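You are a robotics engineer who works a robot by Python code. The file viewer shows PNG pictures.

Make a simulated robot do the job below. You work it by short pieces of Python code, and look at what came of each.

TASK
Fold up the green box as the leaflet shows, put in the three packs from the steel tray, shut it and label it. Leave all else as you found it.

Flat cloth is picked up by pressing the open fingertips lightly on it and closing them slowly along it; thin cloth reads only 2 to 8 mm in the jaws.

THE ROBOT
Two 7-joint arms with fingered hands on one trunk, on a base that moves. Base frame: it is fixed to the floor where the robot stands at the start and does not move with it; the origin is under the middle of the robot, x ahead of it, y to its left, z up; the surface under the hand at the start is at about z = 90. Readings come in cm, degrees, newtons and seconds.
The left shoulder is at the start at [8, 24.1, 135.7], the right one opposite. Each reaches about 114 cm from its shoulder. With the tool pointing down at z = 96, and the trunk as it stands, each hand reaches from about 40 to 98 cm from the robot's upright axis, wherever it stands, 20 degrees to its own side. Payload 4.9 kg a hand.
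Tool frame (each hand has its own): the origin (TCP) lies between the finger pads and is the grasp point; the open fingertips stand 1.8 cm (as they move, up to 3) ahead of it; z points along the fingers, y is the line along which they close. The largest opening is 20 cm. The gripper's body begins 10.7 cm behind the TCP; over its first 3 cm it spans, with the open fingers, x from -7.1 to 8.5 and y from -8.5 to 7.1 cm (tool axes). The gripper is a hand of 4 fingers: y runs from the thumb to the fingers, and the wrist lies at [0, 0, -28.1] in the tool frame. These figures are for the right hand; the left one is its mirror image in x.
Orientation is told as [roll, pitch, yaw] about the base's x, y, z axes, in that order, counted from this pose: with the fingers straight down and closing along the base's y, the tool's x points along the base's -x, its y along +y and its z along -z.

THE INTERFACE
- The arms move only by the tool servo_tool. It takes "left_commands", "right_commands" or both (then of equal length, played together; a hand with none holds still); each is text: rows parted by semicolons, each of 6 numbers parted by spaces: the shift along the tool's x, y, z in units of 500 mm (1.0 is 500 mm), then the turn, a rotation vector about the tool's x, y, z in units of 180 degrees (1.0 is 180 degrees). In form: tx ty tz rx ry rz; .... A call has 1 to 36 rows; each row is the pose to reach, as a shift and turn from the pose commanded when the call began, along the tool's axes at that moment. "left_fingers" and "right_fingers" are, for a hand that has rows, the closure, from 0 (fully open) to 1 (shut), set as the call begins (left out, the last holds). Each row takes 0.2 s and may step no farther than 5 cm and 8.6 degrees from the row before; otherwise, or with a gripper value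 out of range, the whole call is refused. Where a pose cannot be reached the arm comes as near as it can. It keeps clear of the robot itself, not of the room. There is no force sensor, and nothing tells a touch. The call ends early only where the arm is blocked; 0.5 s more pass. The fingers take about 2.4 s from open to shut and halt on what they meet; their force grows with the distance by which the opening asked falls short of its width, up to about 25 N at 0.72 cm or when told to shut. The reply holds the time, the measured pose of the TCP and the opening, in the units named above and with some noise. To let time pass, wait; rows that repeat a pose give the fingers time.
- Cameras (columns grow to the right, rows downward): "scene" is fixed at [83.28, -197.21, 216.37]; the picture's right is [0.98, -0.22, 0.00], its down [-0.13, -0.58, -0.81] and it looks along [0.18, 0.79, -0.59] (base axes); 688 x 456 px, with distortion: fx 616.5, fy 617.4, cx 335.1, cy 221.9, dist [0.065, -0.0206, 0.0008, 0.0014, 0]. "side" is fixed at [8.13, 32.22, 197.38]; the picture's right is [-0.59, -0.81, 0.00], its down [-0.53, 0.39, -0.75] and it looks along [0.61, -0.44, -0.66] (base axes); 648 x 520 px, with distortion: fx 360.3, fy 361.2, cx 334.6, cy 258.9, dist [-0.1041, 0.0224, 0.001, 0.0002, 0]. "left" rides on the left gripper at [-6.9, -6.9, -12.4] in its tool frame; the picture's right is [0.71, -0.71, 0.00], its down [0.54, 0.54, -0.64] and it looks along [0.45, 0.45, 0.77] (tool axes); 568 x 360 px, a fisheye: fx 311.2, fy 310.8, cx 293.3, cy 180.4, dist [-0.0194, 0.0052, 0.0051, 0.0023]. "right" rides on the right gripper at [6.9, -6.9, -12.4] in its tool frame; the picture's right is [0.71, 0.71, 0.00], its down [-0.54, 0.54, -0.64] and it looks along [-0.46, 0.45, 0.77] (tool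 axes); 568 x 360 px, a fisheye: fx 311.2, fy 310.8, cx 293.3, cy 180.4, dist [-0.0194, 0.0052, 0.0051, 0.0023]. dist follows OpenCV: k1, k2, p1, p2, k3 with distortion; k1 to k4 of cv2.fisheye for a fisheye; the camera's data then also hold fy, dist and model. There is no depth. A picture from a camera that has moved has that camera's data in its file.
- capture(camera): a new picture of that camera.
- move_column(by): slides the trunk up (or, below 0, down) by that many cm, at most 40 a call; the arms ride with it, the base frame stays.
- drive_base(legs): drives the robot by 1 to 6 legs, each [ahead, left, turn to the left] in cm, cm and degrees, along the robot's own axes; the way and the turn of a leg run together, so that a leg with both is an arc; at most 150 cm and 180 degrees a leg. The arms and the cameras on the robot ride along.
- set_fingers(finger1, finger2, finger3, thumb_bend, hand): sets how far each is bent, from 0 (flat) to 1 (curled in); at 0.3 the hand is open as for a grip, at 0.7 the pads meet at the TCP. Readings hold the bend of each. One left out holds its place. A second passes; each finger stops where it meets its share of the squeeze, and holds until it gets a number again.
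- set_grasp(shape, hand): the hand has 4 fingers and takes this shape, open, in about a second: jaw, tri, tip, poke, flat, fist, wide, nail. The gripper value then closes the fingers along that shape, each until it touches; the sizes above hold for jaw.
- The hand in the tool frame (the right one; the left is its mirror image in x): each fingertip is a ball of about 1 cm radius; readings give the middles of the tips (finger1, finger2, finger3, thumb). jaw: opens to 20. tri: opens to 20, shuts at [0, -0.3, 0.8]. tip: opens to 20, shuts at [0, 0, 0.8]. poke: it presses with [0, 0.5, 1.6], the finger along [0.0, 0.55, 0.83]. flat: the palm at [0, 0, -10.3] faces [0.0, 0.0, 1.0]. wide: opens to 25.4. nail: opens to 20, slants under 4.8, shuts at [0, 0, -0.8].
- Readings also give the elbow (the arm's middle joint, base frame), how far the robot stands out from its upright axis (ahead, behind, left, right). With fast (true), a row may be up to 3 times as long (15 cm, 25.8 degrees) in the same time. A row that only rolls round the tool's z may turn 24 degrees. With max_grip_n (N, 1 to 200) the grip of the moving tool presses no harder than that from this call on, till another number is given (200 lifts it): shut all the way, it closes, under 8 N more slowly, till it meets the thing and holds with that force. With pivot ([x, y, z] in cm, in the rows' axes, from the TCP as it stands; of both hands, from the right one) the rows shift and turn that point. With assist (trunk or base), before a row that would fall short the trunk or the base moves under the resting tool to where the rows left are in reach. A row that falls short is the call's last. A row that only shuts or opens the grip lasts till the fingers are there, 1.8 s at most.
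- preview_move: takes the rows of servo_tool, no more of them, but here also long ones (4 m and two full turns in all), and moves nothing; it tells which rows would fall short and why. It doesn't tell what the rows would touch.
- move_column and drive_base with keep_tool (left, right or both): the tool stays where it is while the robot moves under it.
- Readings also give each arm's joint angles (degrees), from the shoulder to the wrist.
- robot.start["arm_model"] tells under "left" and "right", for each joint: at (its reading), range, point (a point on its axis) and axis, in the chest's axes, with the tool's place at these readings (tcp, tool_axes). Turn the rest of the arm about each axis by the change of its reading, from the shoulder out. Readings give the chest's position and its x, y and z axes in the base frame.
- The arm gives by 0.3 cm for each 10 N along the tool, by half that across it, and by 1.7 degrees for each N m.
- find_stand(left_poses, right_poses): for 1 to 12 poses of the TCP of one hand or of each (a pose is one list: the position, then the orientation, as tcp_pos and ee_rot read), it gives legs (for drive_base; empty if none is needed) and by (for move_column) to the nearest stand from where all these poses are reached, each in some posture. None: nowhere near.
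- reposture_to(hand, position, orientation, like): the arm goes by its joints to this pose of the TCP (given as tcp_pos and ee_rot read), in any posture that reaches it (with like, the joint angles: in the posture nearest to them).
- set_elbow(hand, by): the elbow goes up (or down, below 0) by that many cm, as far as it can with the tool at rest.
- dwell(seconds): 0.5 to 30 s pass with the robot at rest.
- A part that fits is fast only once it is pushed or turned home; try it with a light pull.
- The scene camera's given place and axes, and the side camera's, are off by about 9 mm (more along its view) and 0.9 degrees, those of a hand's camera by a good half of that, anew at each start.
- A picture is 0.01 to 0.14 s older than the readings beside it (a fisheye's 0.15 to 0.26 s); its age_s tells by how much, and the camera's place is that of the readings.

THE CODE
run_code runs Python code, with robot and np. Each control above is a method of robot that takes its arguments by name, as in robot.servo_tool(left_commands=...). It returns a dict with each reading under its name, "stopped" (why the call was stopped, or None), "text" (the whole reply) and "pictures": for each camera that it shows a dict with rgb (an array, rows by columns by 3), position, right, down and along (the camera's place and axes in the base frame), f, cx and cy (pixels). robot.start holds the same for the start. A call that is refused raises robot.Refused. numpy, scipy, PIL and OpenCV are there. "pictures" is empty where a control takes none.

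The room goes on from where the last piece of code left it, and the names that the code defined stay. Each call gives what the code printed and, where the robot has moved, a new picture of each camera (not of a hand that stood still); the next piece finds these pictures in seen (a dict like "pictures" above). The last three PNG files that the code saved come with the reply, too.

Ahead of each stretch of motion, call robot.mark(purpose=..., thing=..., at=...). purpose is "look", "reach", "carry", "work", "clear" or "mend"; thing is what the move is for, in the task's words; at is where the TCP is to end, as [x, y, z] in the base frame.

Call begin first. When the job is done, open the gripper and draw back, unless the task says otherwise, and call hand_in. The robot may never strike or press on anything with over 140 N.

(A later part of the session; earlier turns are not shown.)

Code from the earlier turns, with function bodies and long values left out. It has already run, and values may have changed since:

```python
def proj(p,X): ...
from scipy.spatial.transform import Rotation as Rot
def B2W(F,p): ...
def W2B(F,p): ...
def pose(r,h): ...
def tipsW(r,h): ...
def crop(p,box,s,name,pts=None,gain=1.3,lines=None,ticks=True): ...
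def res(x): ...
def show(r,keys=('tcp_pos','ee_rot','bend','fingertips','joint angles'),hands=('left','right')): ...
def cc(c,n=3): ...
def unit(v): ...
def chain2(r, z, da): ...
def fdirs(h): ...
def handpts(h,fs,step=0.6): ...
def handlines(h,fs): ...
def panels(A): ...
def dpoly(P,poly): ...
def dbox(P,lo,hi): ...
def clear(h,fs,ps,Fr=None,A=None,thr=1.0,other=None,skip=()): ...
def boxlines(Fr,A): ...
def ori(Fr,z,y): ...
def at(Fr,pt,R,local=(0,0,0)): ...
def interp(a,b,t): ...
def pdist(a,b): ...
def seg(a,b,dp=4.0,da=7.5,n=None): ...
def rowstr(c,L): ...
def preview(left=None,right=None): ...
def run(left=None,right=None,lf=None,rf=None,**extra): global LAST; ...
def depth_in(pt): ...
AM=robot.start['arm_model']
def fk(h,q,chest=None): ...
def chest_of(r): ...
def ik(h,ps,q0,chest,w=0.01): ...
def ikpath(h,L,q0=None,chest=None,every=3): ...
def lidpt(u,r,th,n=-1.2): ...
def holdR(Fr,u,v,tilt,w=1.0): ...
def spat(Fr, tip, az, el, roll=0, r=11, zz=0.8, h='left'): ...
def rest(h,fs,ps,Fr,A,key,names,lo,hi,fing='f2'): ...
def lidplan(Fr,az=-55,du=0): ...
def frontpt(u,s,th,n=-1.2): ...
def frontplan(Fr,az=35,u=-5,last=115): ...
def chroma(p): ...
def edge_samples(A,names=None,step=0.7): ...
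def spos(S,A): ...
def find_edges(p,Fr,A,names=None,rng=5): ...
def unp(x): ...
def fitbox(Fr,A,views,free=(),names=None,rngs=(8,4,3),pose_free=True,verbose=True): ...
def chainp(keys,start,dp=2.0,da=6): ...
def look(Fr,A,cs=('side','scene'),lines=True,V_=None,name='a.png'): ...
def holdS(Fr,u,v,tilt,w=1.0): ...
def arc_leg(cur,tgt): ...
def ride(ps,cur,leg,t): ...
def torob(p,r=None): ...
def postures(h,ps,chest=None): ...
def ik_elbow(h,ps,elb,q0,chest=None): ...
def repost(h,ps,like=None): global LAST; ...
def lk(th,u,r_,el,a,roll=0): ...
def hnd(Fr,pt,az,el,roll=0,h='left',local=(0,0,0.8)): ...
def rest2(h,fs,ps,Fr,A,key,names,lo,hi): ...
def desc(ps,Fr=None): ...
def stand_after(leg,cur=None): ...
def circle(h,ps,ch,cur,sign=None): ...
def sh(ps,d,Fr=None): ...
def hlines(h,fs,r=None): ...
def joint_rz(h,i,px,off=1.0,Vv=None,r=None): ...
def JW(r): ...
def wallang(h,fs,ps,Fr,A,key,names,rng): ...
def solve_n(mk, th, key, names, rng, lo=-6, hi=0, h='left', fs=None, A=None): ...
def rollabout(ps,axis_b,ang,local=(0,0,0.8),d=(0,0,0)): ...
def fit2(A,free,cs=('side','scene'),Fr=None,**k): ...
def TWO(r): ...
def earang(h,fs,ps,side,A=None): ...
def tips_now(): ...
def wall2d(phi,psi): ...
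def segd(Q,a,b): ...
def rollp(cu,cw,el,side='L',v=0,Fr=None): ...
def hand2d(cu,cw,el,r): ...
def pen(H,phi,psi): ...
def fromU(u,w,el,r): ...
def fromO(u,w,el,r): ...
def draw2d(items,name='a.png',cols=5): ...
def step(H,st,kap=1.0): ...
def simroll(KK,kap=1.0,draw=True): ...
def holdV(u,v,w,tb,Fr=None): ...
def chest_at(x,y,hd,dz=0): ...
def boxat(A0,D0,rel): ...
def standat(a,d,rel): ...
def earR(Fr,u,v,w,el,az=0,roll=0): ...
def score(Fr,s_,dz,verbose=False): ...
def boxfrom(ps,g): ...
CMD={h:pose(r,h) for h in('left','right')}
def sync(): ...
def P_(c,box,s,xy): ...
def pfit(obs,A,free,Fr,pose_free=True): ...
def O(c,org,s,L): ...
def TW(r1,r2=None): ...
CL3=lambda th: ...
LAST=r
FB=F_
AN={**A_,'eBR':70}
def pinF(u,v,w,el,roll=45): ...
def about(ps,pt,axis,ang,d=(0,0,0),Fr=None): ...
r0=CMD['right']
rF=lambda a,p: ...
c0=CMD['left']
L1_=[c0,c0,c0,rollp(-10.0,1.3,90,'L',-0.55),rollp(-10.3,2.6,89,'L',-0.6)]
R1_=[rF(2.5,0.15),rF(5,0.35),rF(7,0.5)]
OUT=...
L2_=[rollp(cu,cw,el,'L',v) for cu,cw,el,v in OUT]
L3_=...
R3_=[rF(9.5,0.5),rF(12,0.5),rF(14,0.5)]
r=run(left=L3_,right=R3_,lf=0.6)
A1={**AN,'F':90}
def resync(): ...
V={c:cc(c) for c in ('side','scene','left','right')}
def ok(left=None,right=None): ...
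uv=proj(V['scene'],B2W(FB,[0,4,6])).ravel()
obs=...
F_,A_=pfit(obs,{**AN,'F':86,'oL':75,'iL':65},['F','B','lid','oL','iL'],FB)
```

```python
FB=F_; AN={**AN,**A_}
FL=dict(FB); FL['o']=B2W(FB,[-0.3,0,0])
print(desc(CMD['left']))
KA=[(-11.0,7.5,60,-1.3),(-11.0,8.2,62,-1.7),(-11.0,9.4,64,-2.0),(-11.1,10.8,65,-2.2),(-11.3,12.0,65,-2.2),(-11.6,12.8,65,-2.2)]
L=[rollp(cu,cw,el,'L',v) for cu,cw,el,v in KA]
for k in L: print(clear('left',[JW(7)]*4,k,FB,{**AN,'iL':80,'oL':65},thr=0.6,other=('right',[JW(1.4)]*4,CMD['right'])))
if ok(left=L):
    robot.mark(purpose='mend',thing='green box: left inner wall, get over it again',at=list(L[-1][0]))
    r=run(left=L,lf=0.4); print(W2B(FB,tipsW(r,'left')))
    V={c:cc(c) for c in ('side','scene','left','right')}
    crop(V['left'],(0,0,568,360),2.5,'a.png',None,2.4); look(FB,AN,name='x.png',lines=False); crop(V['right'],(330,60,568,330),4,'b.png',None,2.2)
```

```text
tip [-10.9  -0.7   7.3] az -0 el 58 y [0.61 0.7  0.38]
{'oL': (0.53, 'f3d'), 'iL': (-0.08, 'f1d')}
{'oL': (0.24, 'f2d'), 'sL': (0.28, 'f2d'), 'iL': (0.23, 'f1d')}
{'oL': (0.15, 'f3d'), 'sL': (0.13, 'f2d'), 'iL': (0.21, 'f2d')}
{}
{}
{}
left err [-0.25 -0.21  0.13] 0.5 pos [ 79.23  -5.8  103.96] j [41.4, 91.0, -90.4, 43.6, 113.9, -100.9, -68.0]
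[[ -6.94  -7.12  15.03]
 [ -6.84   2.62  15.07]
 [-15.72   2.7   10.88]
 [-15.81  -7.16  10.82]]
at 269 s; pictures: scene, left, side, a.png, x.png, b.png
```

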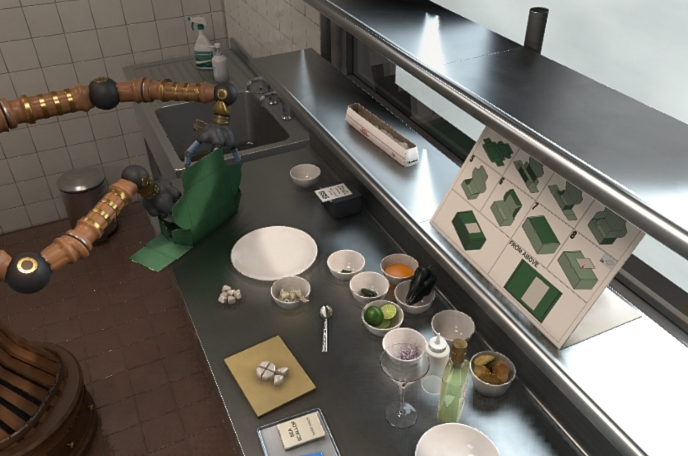

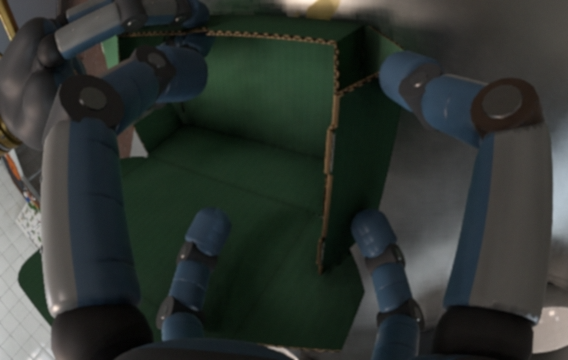

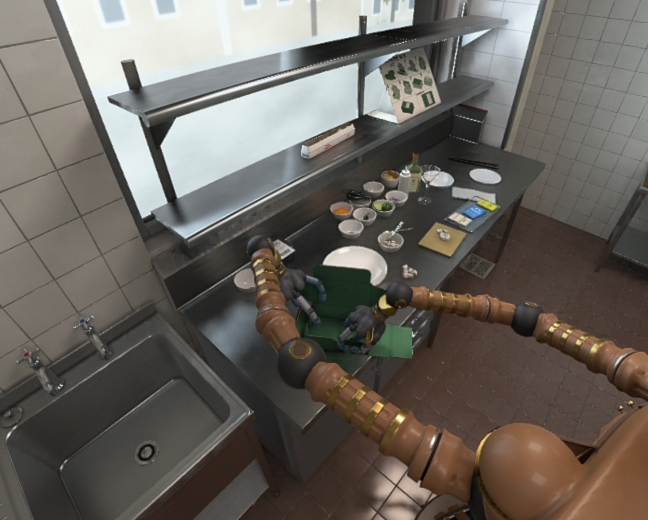

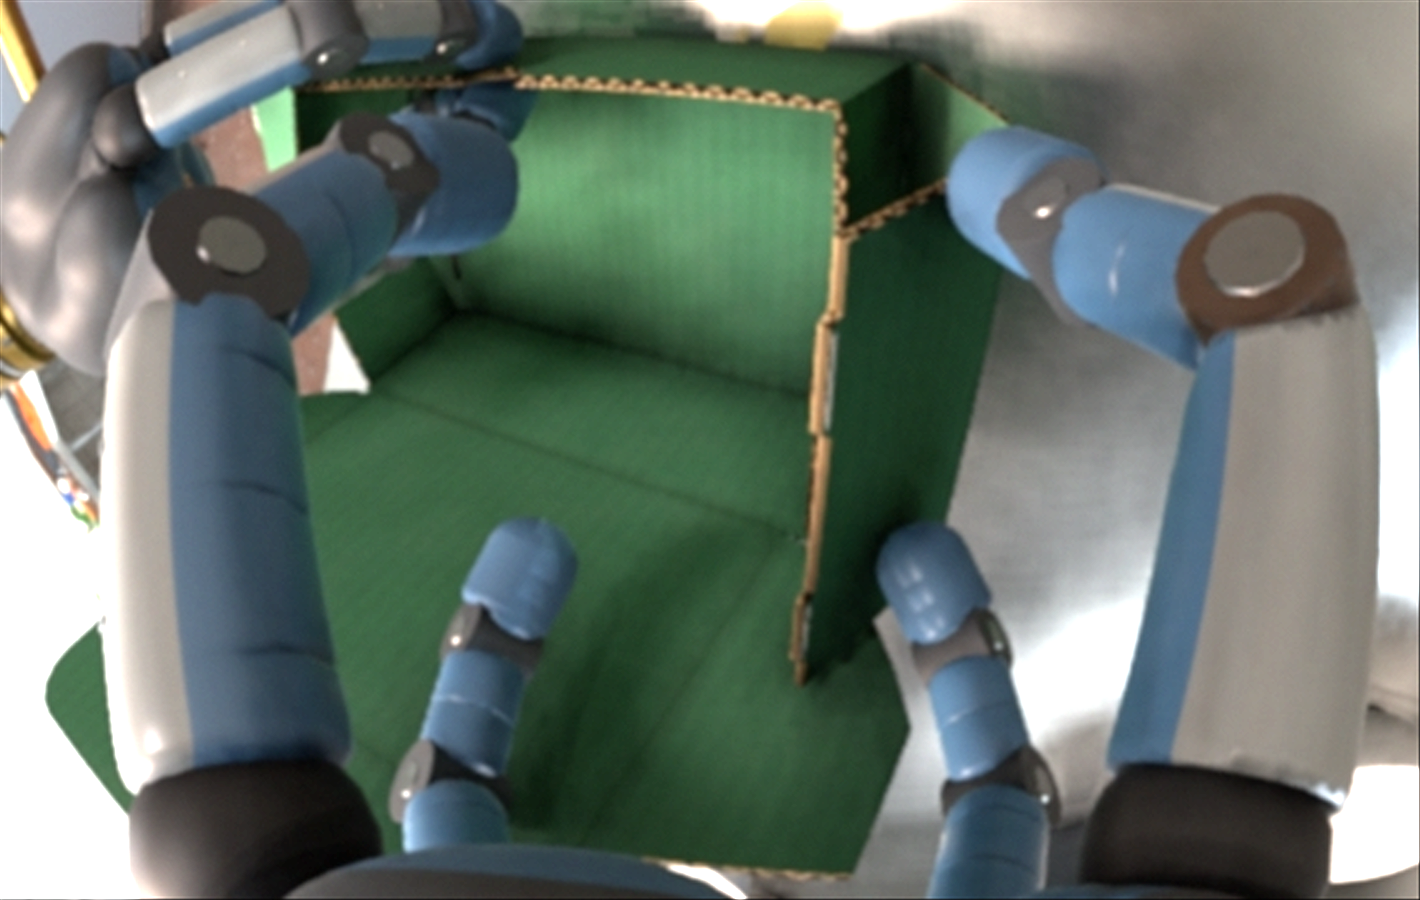

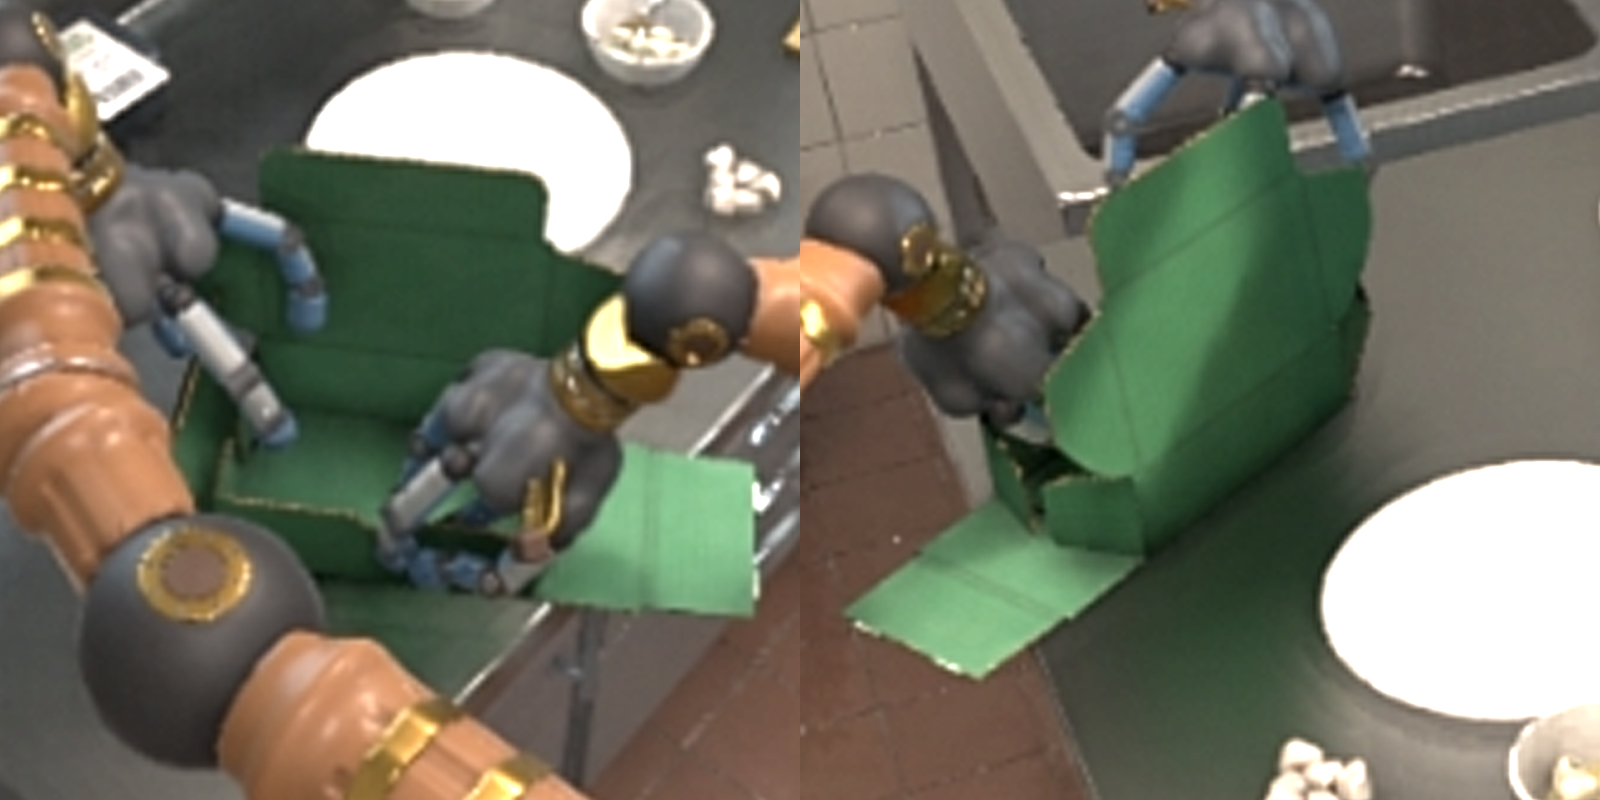

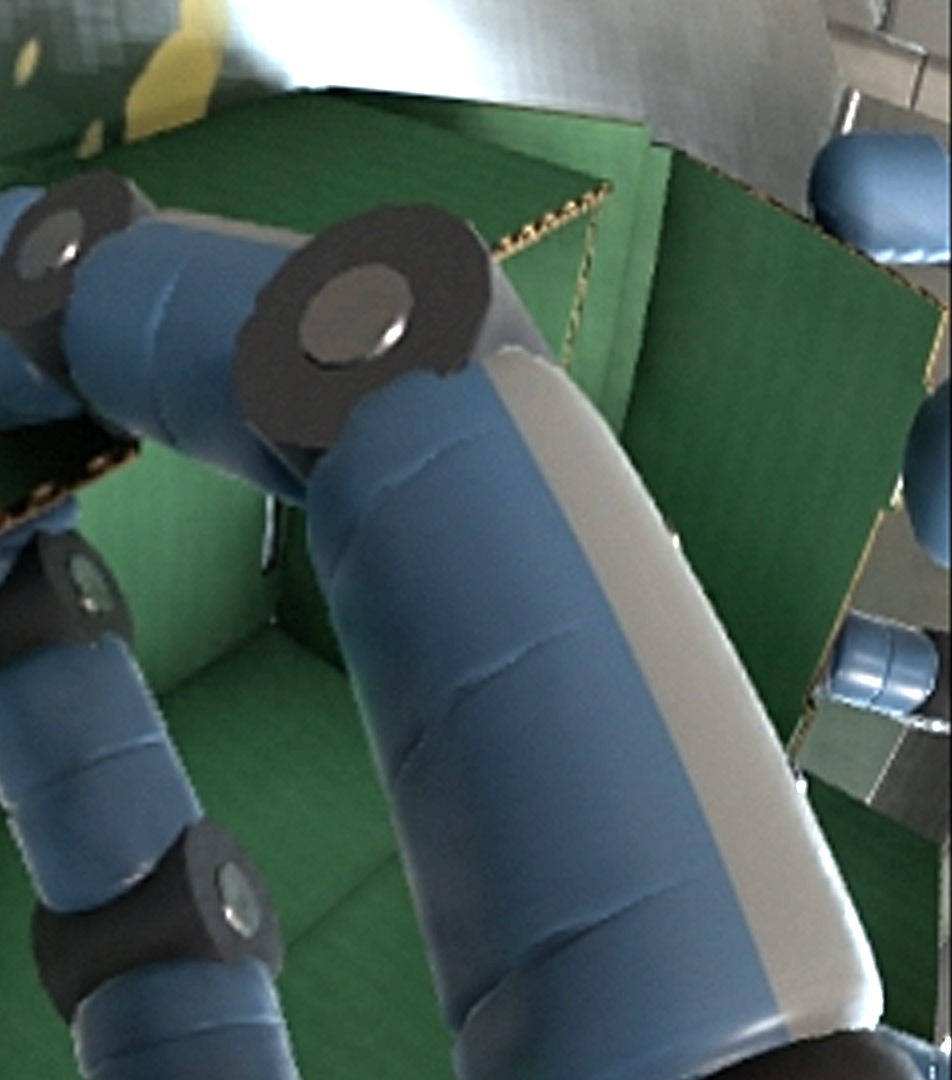

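```python
obs=O('left',(0,0),2.5,[((838,103),('F',3)),((296,90),('F',2)),((843,236),('iL',3)),((800,683),('iL',2)),((915,63),('oL',0)),((368,388),('B',2)),((462,312),('B',1)),((908,738),('dL',3)),((852,876),('dL',5))])
obs+=O('right',(330,60),4,[((610,187),('F',3)),((650,125),('oL',3)),((315,88),('oL',0)),((275,625),('B',0)),((945,310),('iL',3)),((672,147),('iL',0))])
uv=proj(V['side'],B2W(FB,[0,4,6])).ravel(); obs+=O('side',uv-80,800.5/160,[((546,241),('tk',1)),((752,616),('iR',3)),((754,464),('iR',2)),((217,495),('F',3)),((540,366),(0,[0,0,0]))][:4])
uv=proj(V['scene'],B2W(FB,[0,4,6])).ravel(); obs+=O('scene',uv-85,800.5/170,[((978-800,678),('iR',2)),((845-800,612),('iR',3)),((1133-800,478),('B',2)),((1143-800,555),('B',1)),((1102-800,306),('tk',1)),((1297-800,175),('tk',0)),((982-800,425),('F',2))])
F_,A_=pfit(obs,{**AN,'F':88,'oL':55,'iL':45},['F','B','lid','oL','iL','dL'],FB)
crop(V['left'],(0,0,568,360),2.5,'a.png',None,2.4,boxlines(F_,A_)); look(F_,A_,name='x.png'); crop(V['right'],(330,60,568,330),4,'b.png',None,2.2,boxlines(F_,A_))
```

```text
[ 72.67 -15.2  -45.03] {'F': np.float64(90.2), 'B': np.float64(84.9), 'lid': np.float64(9.2), 'oL': np.float64(53.0), 'iL': np.float64(57.7), 'dL': np.float64(2.2)}
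[[-0.09, 0.29], [-0.58, 0.02], [0.01, 0.14], [-0.07, 0.03], [-0.12, 0.1], [-0.28, 0.29], [-0.28, -0.16], [-0.1, -0.23], [-0.2, 0.17], [0.29, 0.14], [0.1, -0.06], [0.06, 0.12], [0.19, -0.11], [-0.07, -0.12], [0.14, -0.05], [-0.15, -0.16], [0.06, -0.16], [-0.12, -0.01], [-0.4, 0.02], [-0.01, -0.1], [-0.31, 0.11], [0.07, -0.07], [0.02, 0.14], [0.09, -0.56], [-0.16, -0.45], [-0.28, -0.87]]
at 269 s; pictures: a.png, x.png, b.png
```

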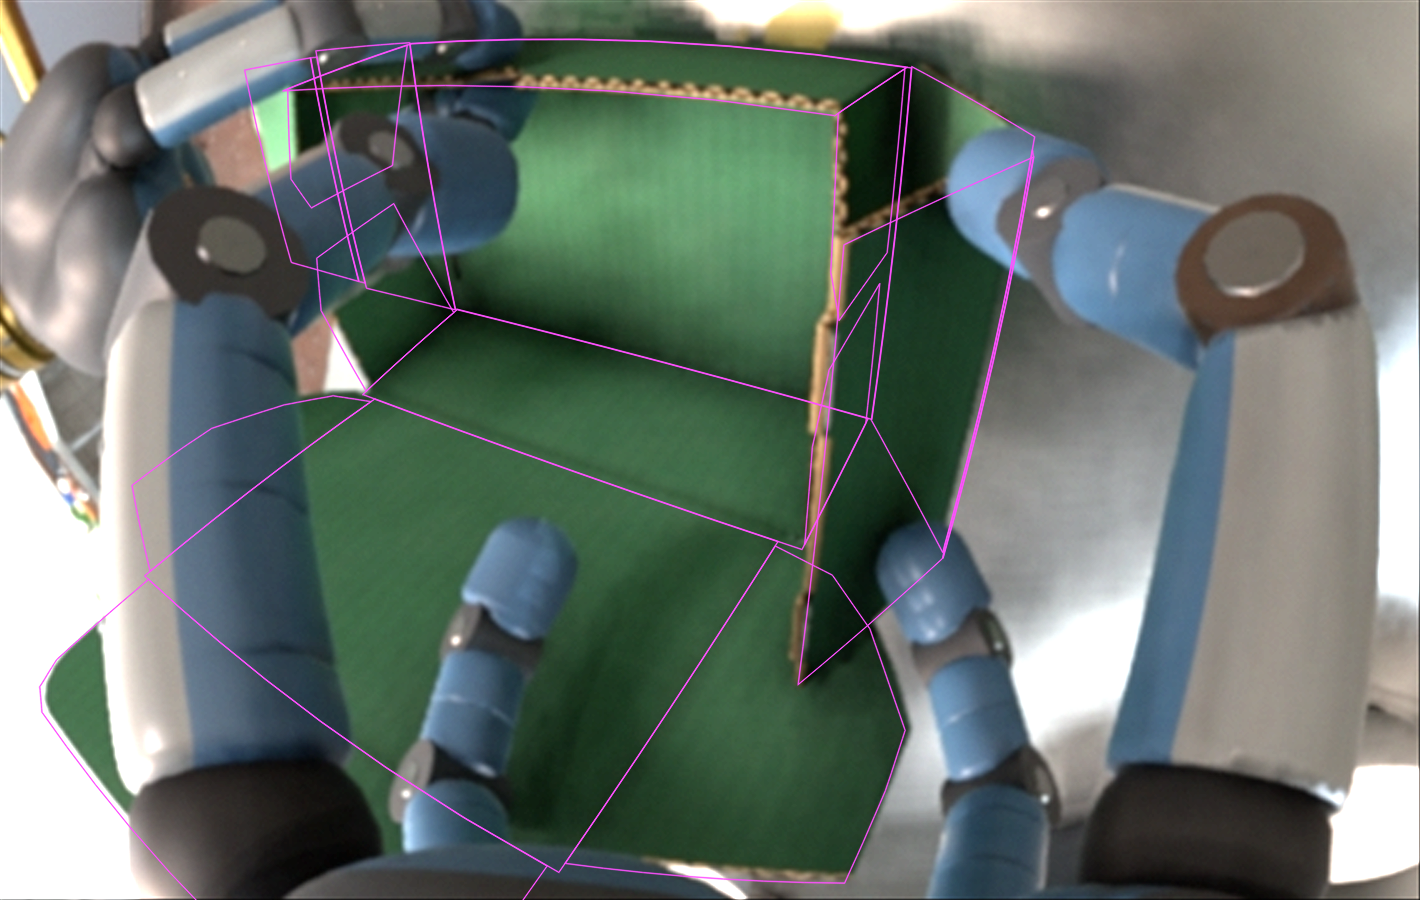

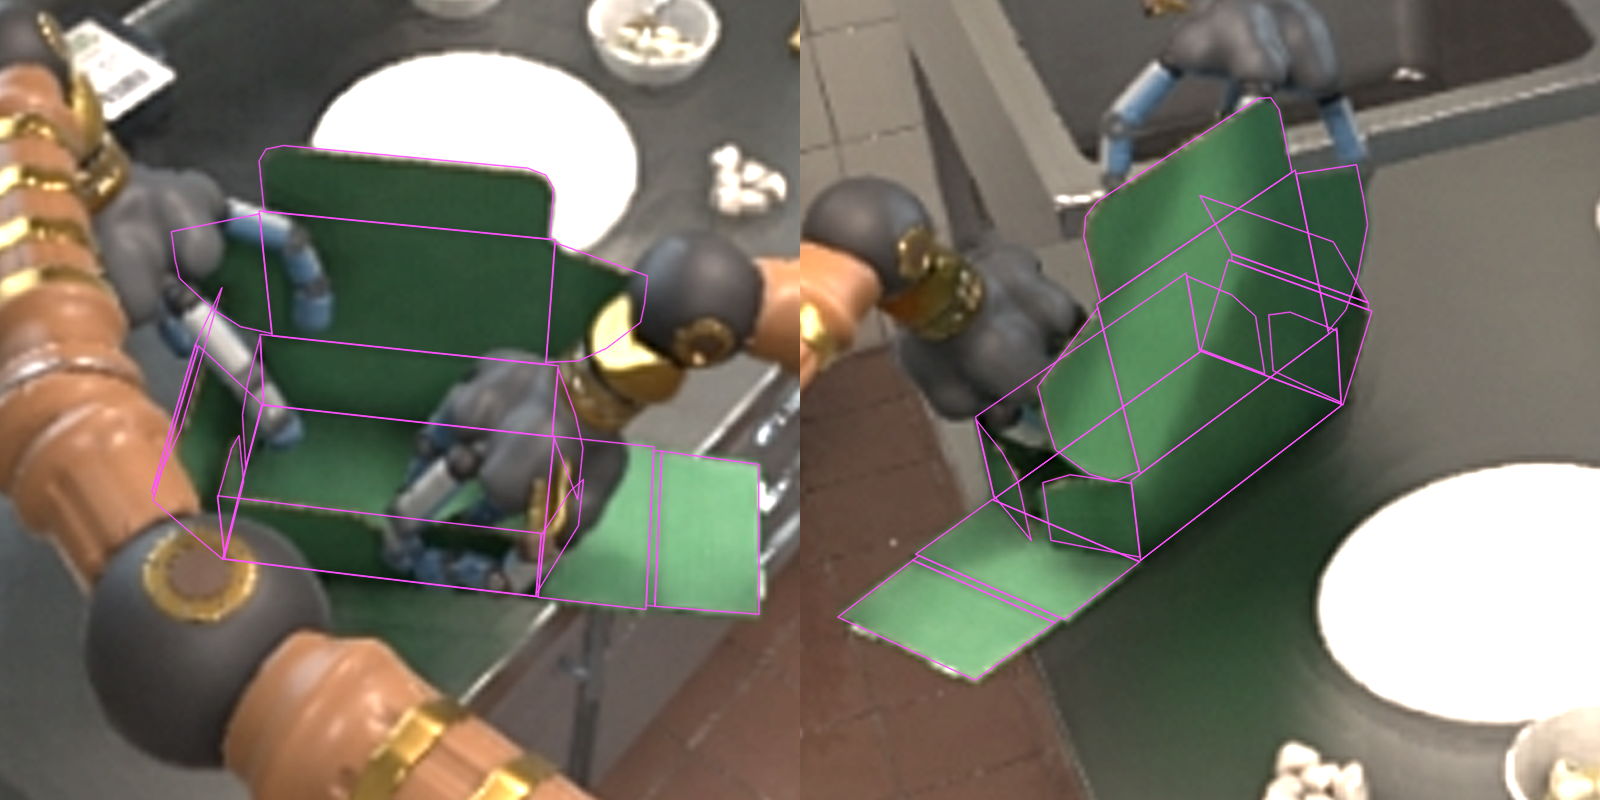

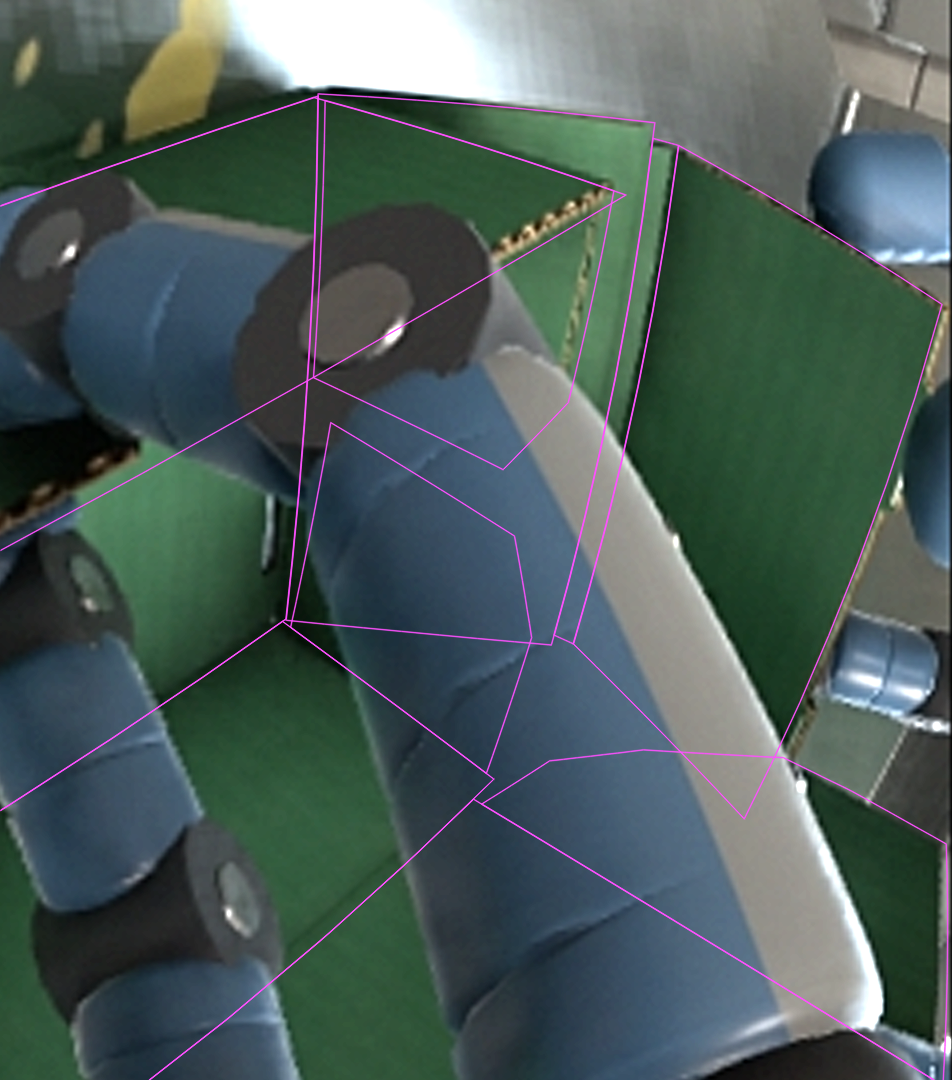

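```python
FB=F_; AN={**AN,**A_}
FL=dict(FB); FL['o']=B2W(FB,[-0.1,0,0])
U1=[(-9.6,15.4,69,6.4),(-12.4,15.4,73,5.6),(-14.5,14.5,75,5),(-14.9,13.2,75,5),(-14.5,12.4,74,5),(-13.2,12.3,71,5),(-11.7,12.2,68,5),(-10.1,12.1,64,5),(-8.7,11.7,60.5,5),(-7.5,10.9,58.5,5),(-6.7,9.9,58,5)]
O1=[(-12.42,5.3,58,5),(-12.38,4.5,59,5),(-12.36,4.15,64,5),(-12.35,3.95,70,5),(-12.35,3.85,76,5),(-12.35,3.75,83,5)]
KS=[fromU(*a) for a in U1]+[fromO(*a) for a in O1]
vs=[-2,-1.8,-1.6,-1.4,-1.3,-1.2,-1.1]+[-1.0]*10
L=[rollp(k[0],k[1],k[2],'L',v,FL) for k,v in zip(KS,vs)]
for k,p in zip(KS,L): print(np.round(k,1),clear('left',[JW(k[3])]*4,p,FB,AN,thr=0.6,skip=('oL','sL'),other=('right',[JW(1.4)]*4,CMD['right'])))
print(desc(CMD['left']),desc(pose(LAST,'left')), ok(left=L))
```

```text
[-13.8  13.8  69.    6.4] {}
[-16.2  14.2  73.    5.6] {}
[-17.9  13.6  75.    5. ] {}
[-18.3  12.3  75.    5. ] {'iL': (0.58, 'f0d')}
[-17.9  11.4  74.    5. ] {'iL': (-0.07, 'f1d')}
[-16.5  11.1  71.    5. ] {'iL': (-1.07, 'f0d')}
[-15.   10.9  68.    5. ] {'iL': (0.21, 'f0d')}
[-13.3  10.6  64.    5. ] {'iL': (0.55, 'f2d')}
[-11.8  10.   60.5   5. ] {'iL': (-0.98, 'f2d')}
[-10.5   9.1  58.5   5. ] {'iL': (-0.88, 'f2d')}
[-9.7  8.  58.   5. ] {'iL': (-1.05, 'f3m')}
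[-9.4  7.2 58.   5. ] {'eFL': (0.42, 'f3d'), 'eBL': (0.42, 'f2d'), 'iL': (-1.1, 'f3m')}
[-9.3  6.3 59.   5. ] {'eFL': (0.38, 'f3d'), 'eBL': (0.38, 'f2d'), 'iL': (-0.92, 'f2m')}
[-9.2  5.7 64.   5. ] {'eFL': (0.36, 'f3d'), 'eBL': (0.36, 'f2d'), 'iL': (-1.06, 'f2m')}
[-9.   5.2 70.   5. ] {'eFL': (0.35, 'f3d'), 'eBL': (0.35, 'f2d'), 'iL': (-1.0, 'f2m')}
[-8.9  4.7 76.   5. ] {'eFL': (0.35, 'f3d'), 'eBL': (0.35, 'f2d'), 'iL': (-0.97, 'f2m')}
[-8.8  4.2 83.   5. ] {'F': (0.47, 'f0m'), 'eFL': (0.35, 'f3d'), 'eBL': (0.35, 'f2d'), 'iL': (-0.99, 'f2m')}
tip [-11.3  -2.   12.8] az -1 el 65 y [0.65 0.7  0.3 ] tip [-10.9  -2.   12.9] az -1 el 65 y [0.65 0.7  0.3 ] True
at 269 s; pictures: scene, side
```

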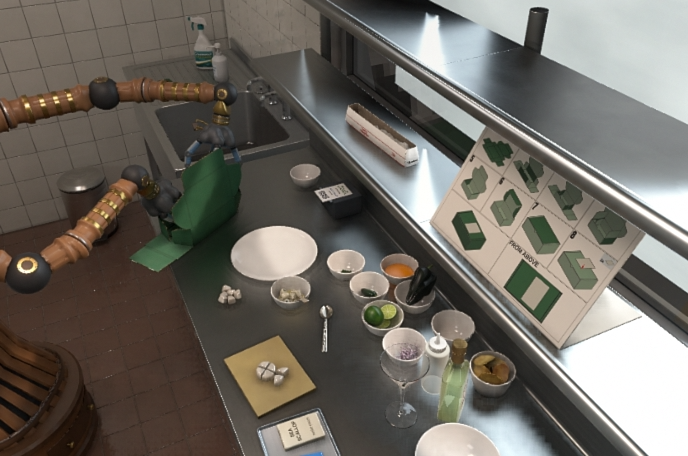

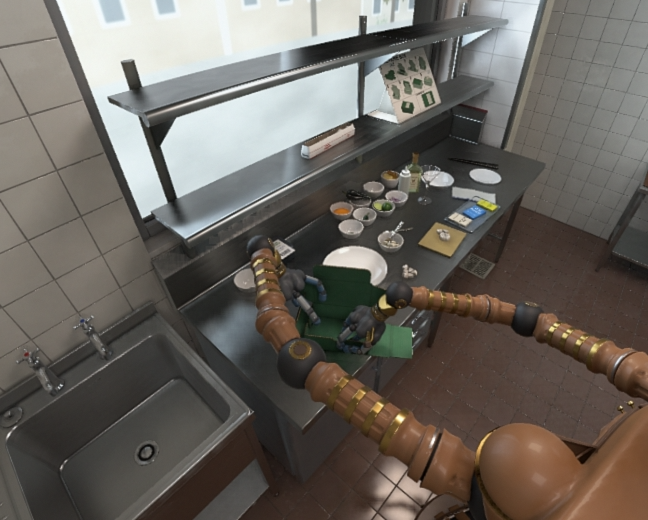

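```python
sync()
La=chainp(L[:13],CMD['left'],dp=2.8,da=6); Lb=L[13:]
if ok(left=La+Lb):
    robot.mark(purpose='work',thing='green box: roll the left inner wall over',at=list(L[-1][0]))
    r=run(left=La,lf=0.6); e=np.linalg.norm(pose(r,'left')[0]-CMD['left'][0]); print(e,W2B(FL,tipsW(r,'left')))
    if e<0.35:
        r=run(left=Lb); print(W2B(FL,tipsW(r,'left')))
    V={c:cc(c) for c in ('side','scene','left','right')}
    crop(V['left'],(0,0,568,360),2.5,'a.png',None,2.4,boxlines(FL,{**AN,'oL':90,'iL':130})); look(FB,AN,name='x.png',lines=False); crop(V['right'],(330,60,568,330),4,'b.png',None,2.2)
```

```text
left cmd-meas [-0.37 -0.2   0.14]
right cmd-meas [-0.07 -0.04 -0.02]
left err [0.43 0.24 0.2 ] 0.4 pos [79.37 -7.28 97.51] j [36.7, 85.3, -90.0, 33.3, 114.2, -101.2, -73.5]
0.5331814849726468 [[ -6.72  -4.28   8.3 ]
 [ -6.55   2.68   8.42]
 [-13.07   2.71   4.44]
 [-12.94  -4.52   4.62]]
at 272 s; pictures: scene, left, side, a.png, x.png, b.png
```

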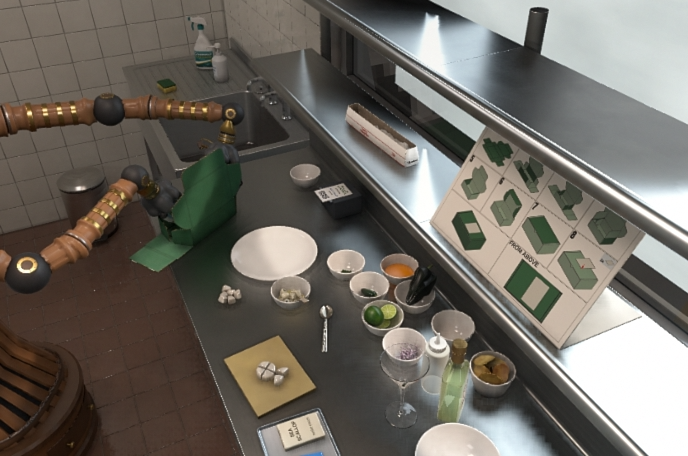

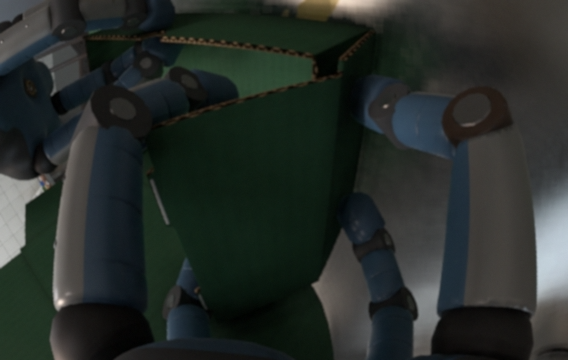

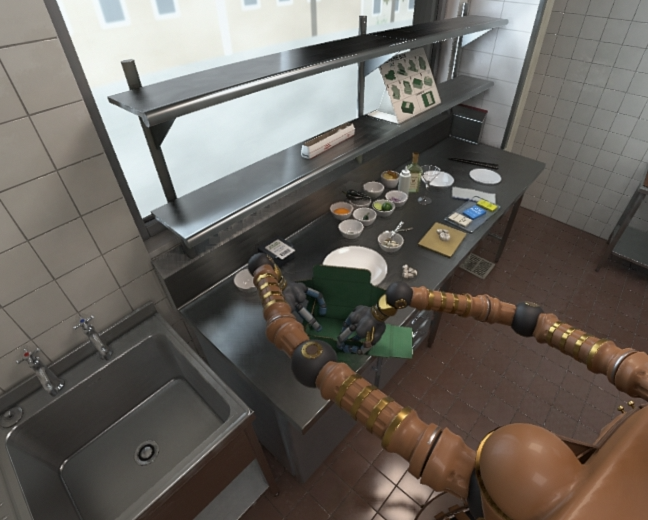

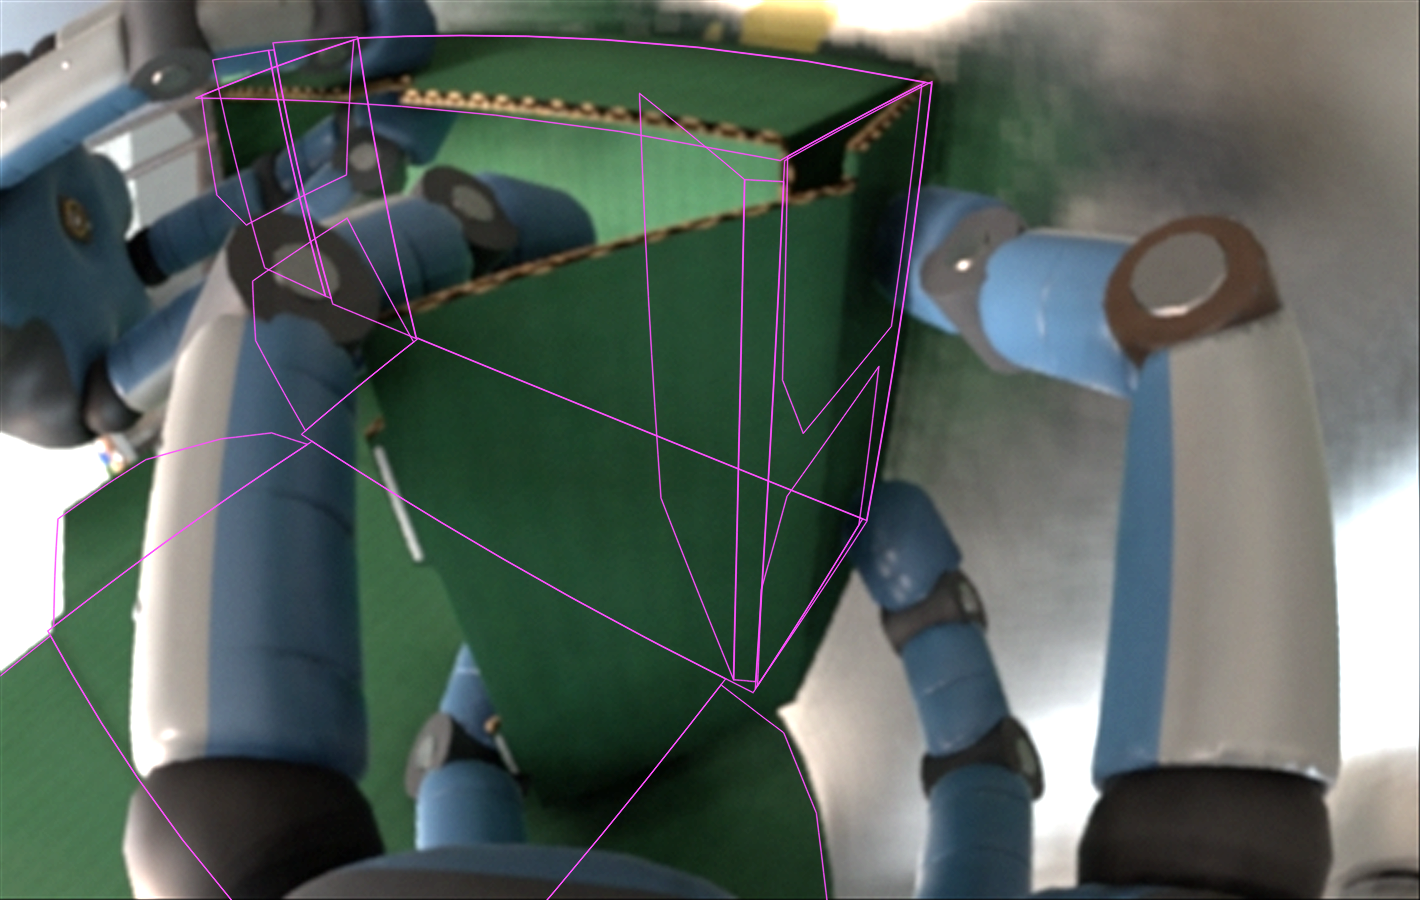

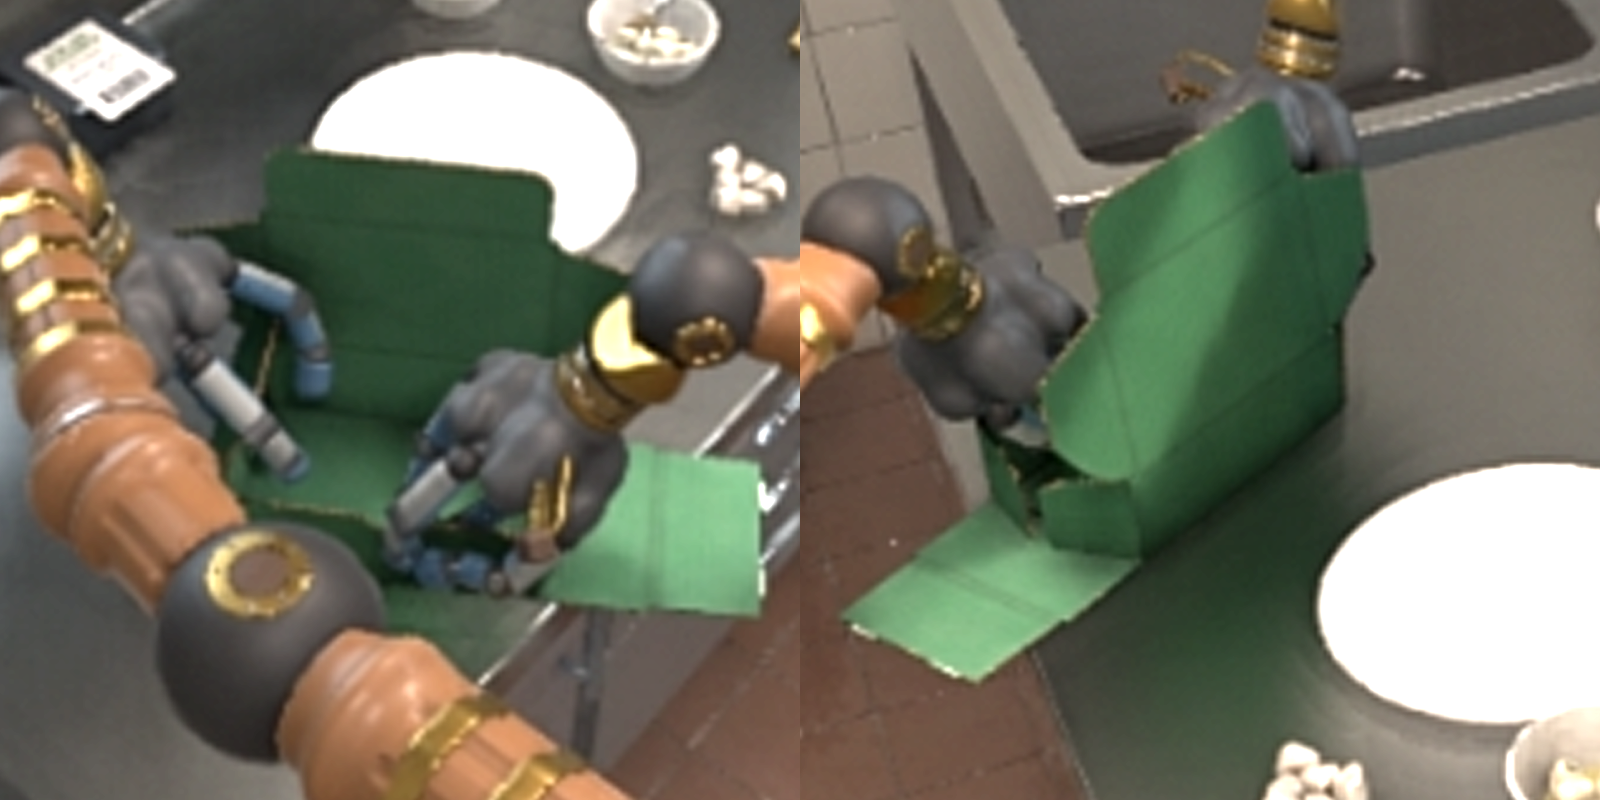

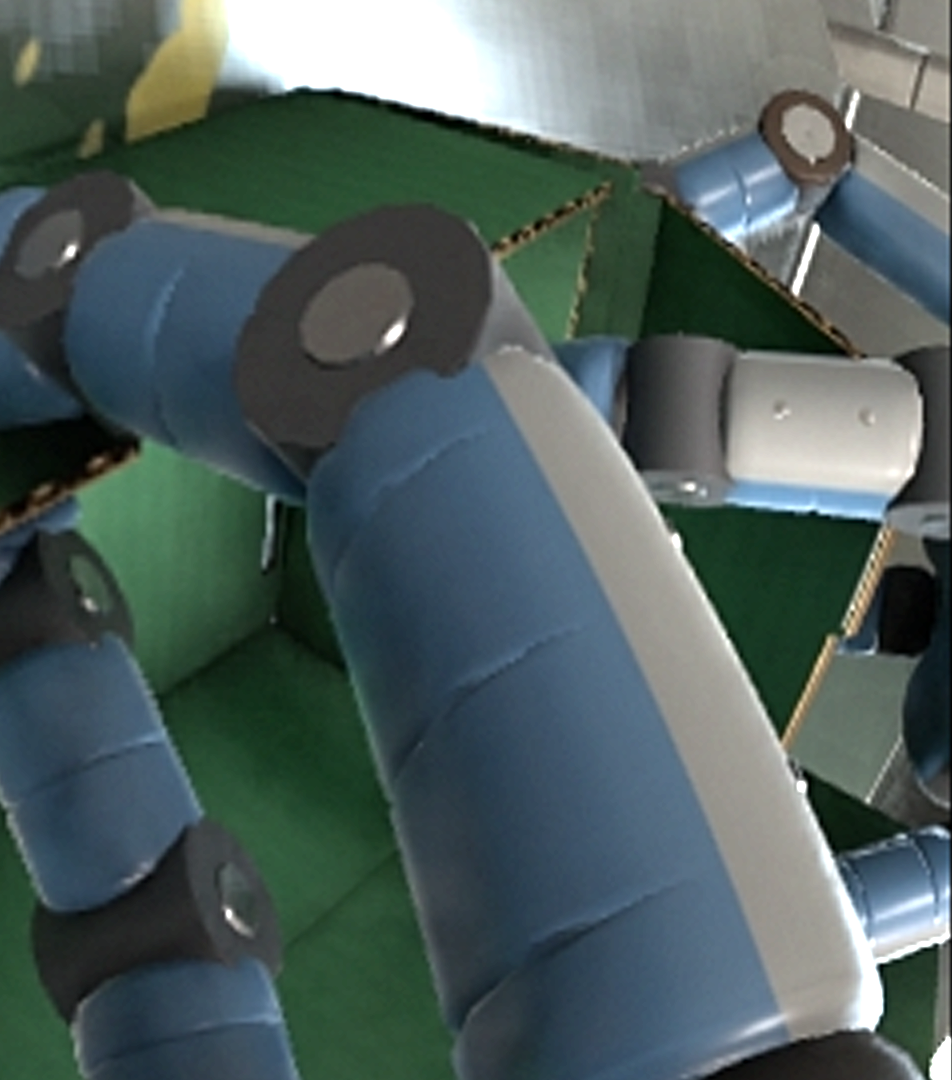

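```python
tn=tips_now(); print({h:np.round(W2B(FL,t),2).tolist() for h,t in tn.items()})
print(np.round(W2B(FL,CMD['left'][0]+np.array(LAST['left_fingertips'])@CMD['left'][1].T),2).tolist(), LAST['left_fingertips'])
print(pose(LAST,'right')[0]-CMD['right'][0])
V={c:cc(c,4) for c in ('side','scene','left','right')}
obs=O('left',(0,0),2.5,[((783,138),('F',3)),((385,318),('iL',3)),((855,186),('iL',0)),((850,150),('oL',3)),((932,78),('oL',0)),((797,700),('oL',2))])
obs+=O('right',(330,60),4,[((610,187),('F',3)),((640,167),('oL',3)),((310,90),('oL',0)),((275,625),('B',0)),((662,195),('iL',0))])
F_,A_=pfit(obs,{**AN,'oL':80,'iL':45},['F','oL','iL'],FB)
crop(V['left'],(130,200,400,360),5,'a.png',None,3.0); crop(V['side'],(290,255,370,350),12,'b.png',None,2.4); crop(V['scene'],(200,140,260,230),12,'c.png',None,2.4)
```

```text
{'left': [[-6.28, -4.51, 8.2], [-6.21, 2.49, 8.2], [-12.58, 2.49, 4.3], [-12.5, -4.65, 4.5]], 'right': [[2.49, -7.9, 4.6], [2.42, -6.27, 3.9], [3.62, -6.2, 3.2], [3.9, -7.9, 3.4]]}
[[-6.23, -4.39, 8.11], [-6.1, 2.57, 8.23], [-12.61, 2.56, 4.22], [-12.43, -4.67, 4.41]] [[-4.94, 0.15, 0.87], [-0.14, 5.19, 0.84], [5.26, -0.22, 0.92], [-0.03, -5.16, 0.85]]
[0.17 0.18 0.39]
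[ 72.35 -15.19 -45.57] {'F': np.float64(89.3), 'oL': np.float64(77.8), 'iL': np.float64(48.1)}
[[-0.27, 0.07], [-0.74, 0.02], [-0.16, 0.19], [0.29, 0.27], [-0.25, -0.1], [-0.02, -0.01], [0.27, -0.06], [0.37, -0.02], [0.09, -0.03], [0.03, -0.09], [0.37, -0.01]]
at 272 s; pictures: scene, side, a.png, b.png, c.png
```

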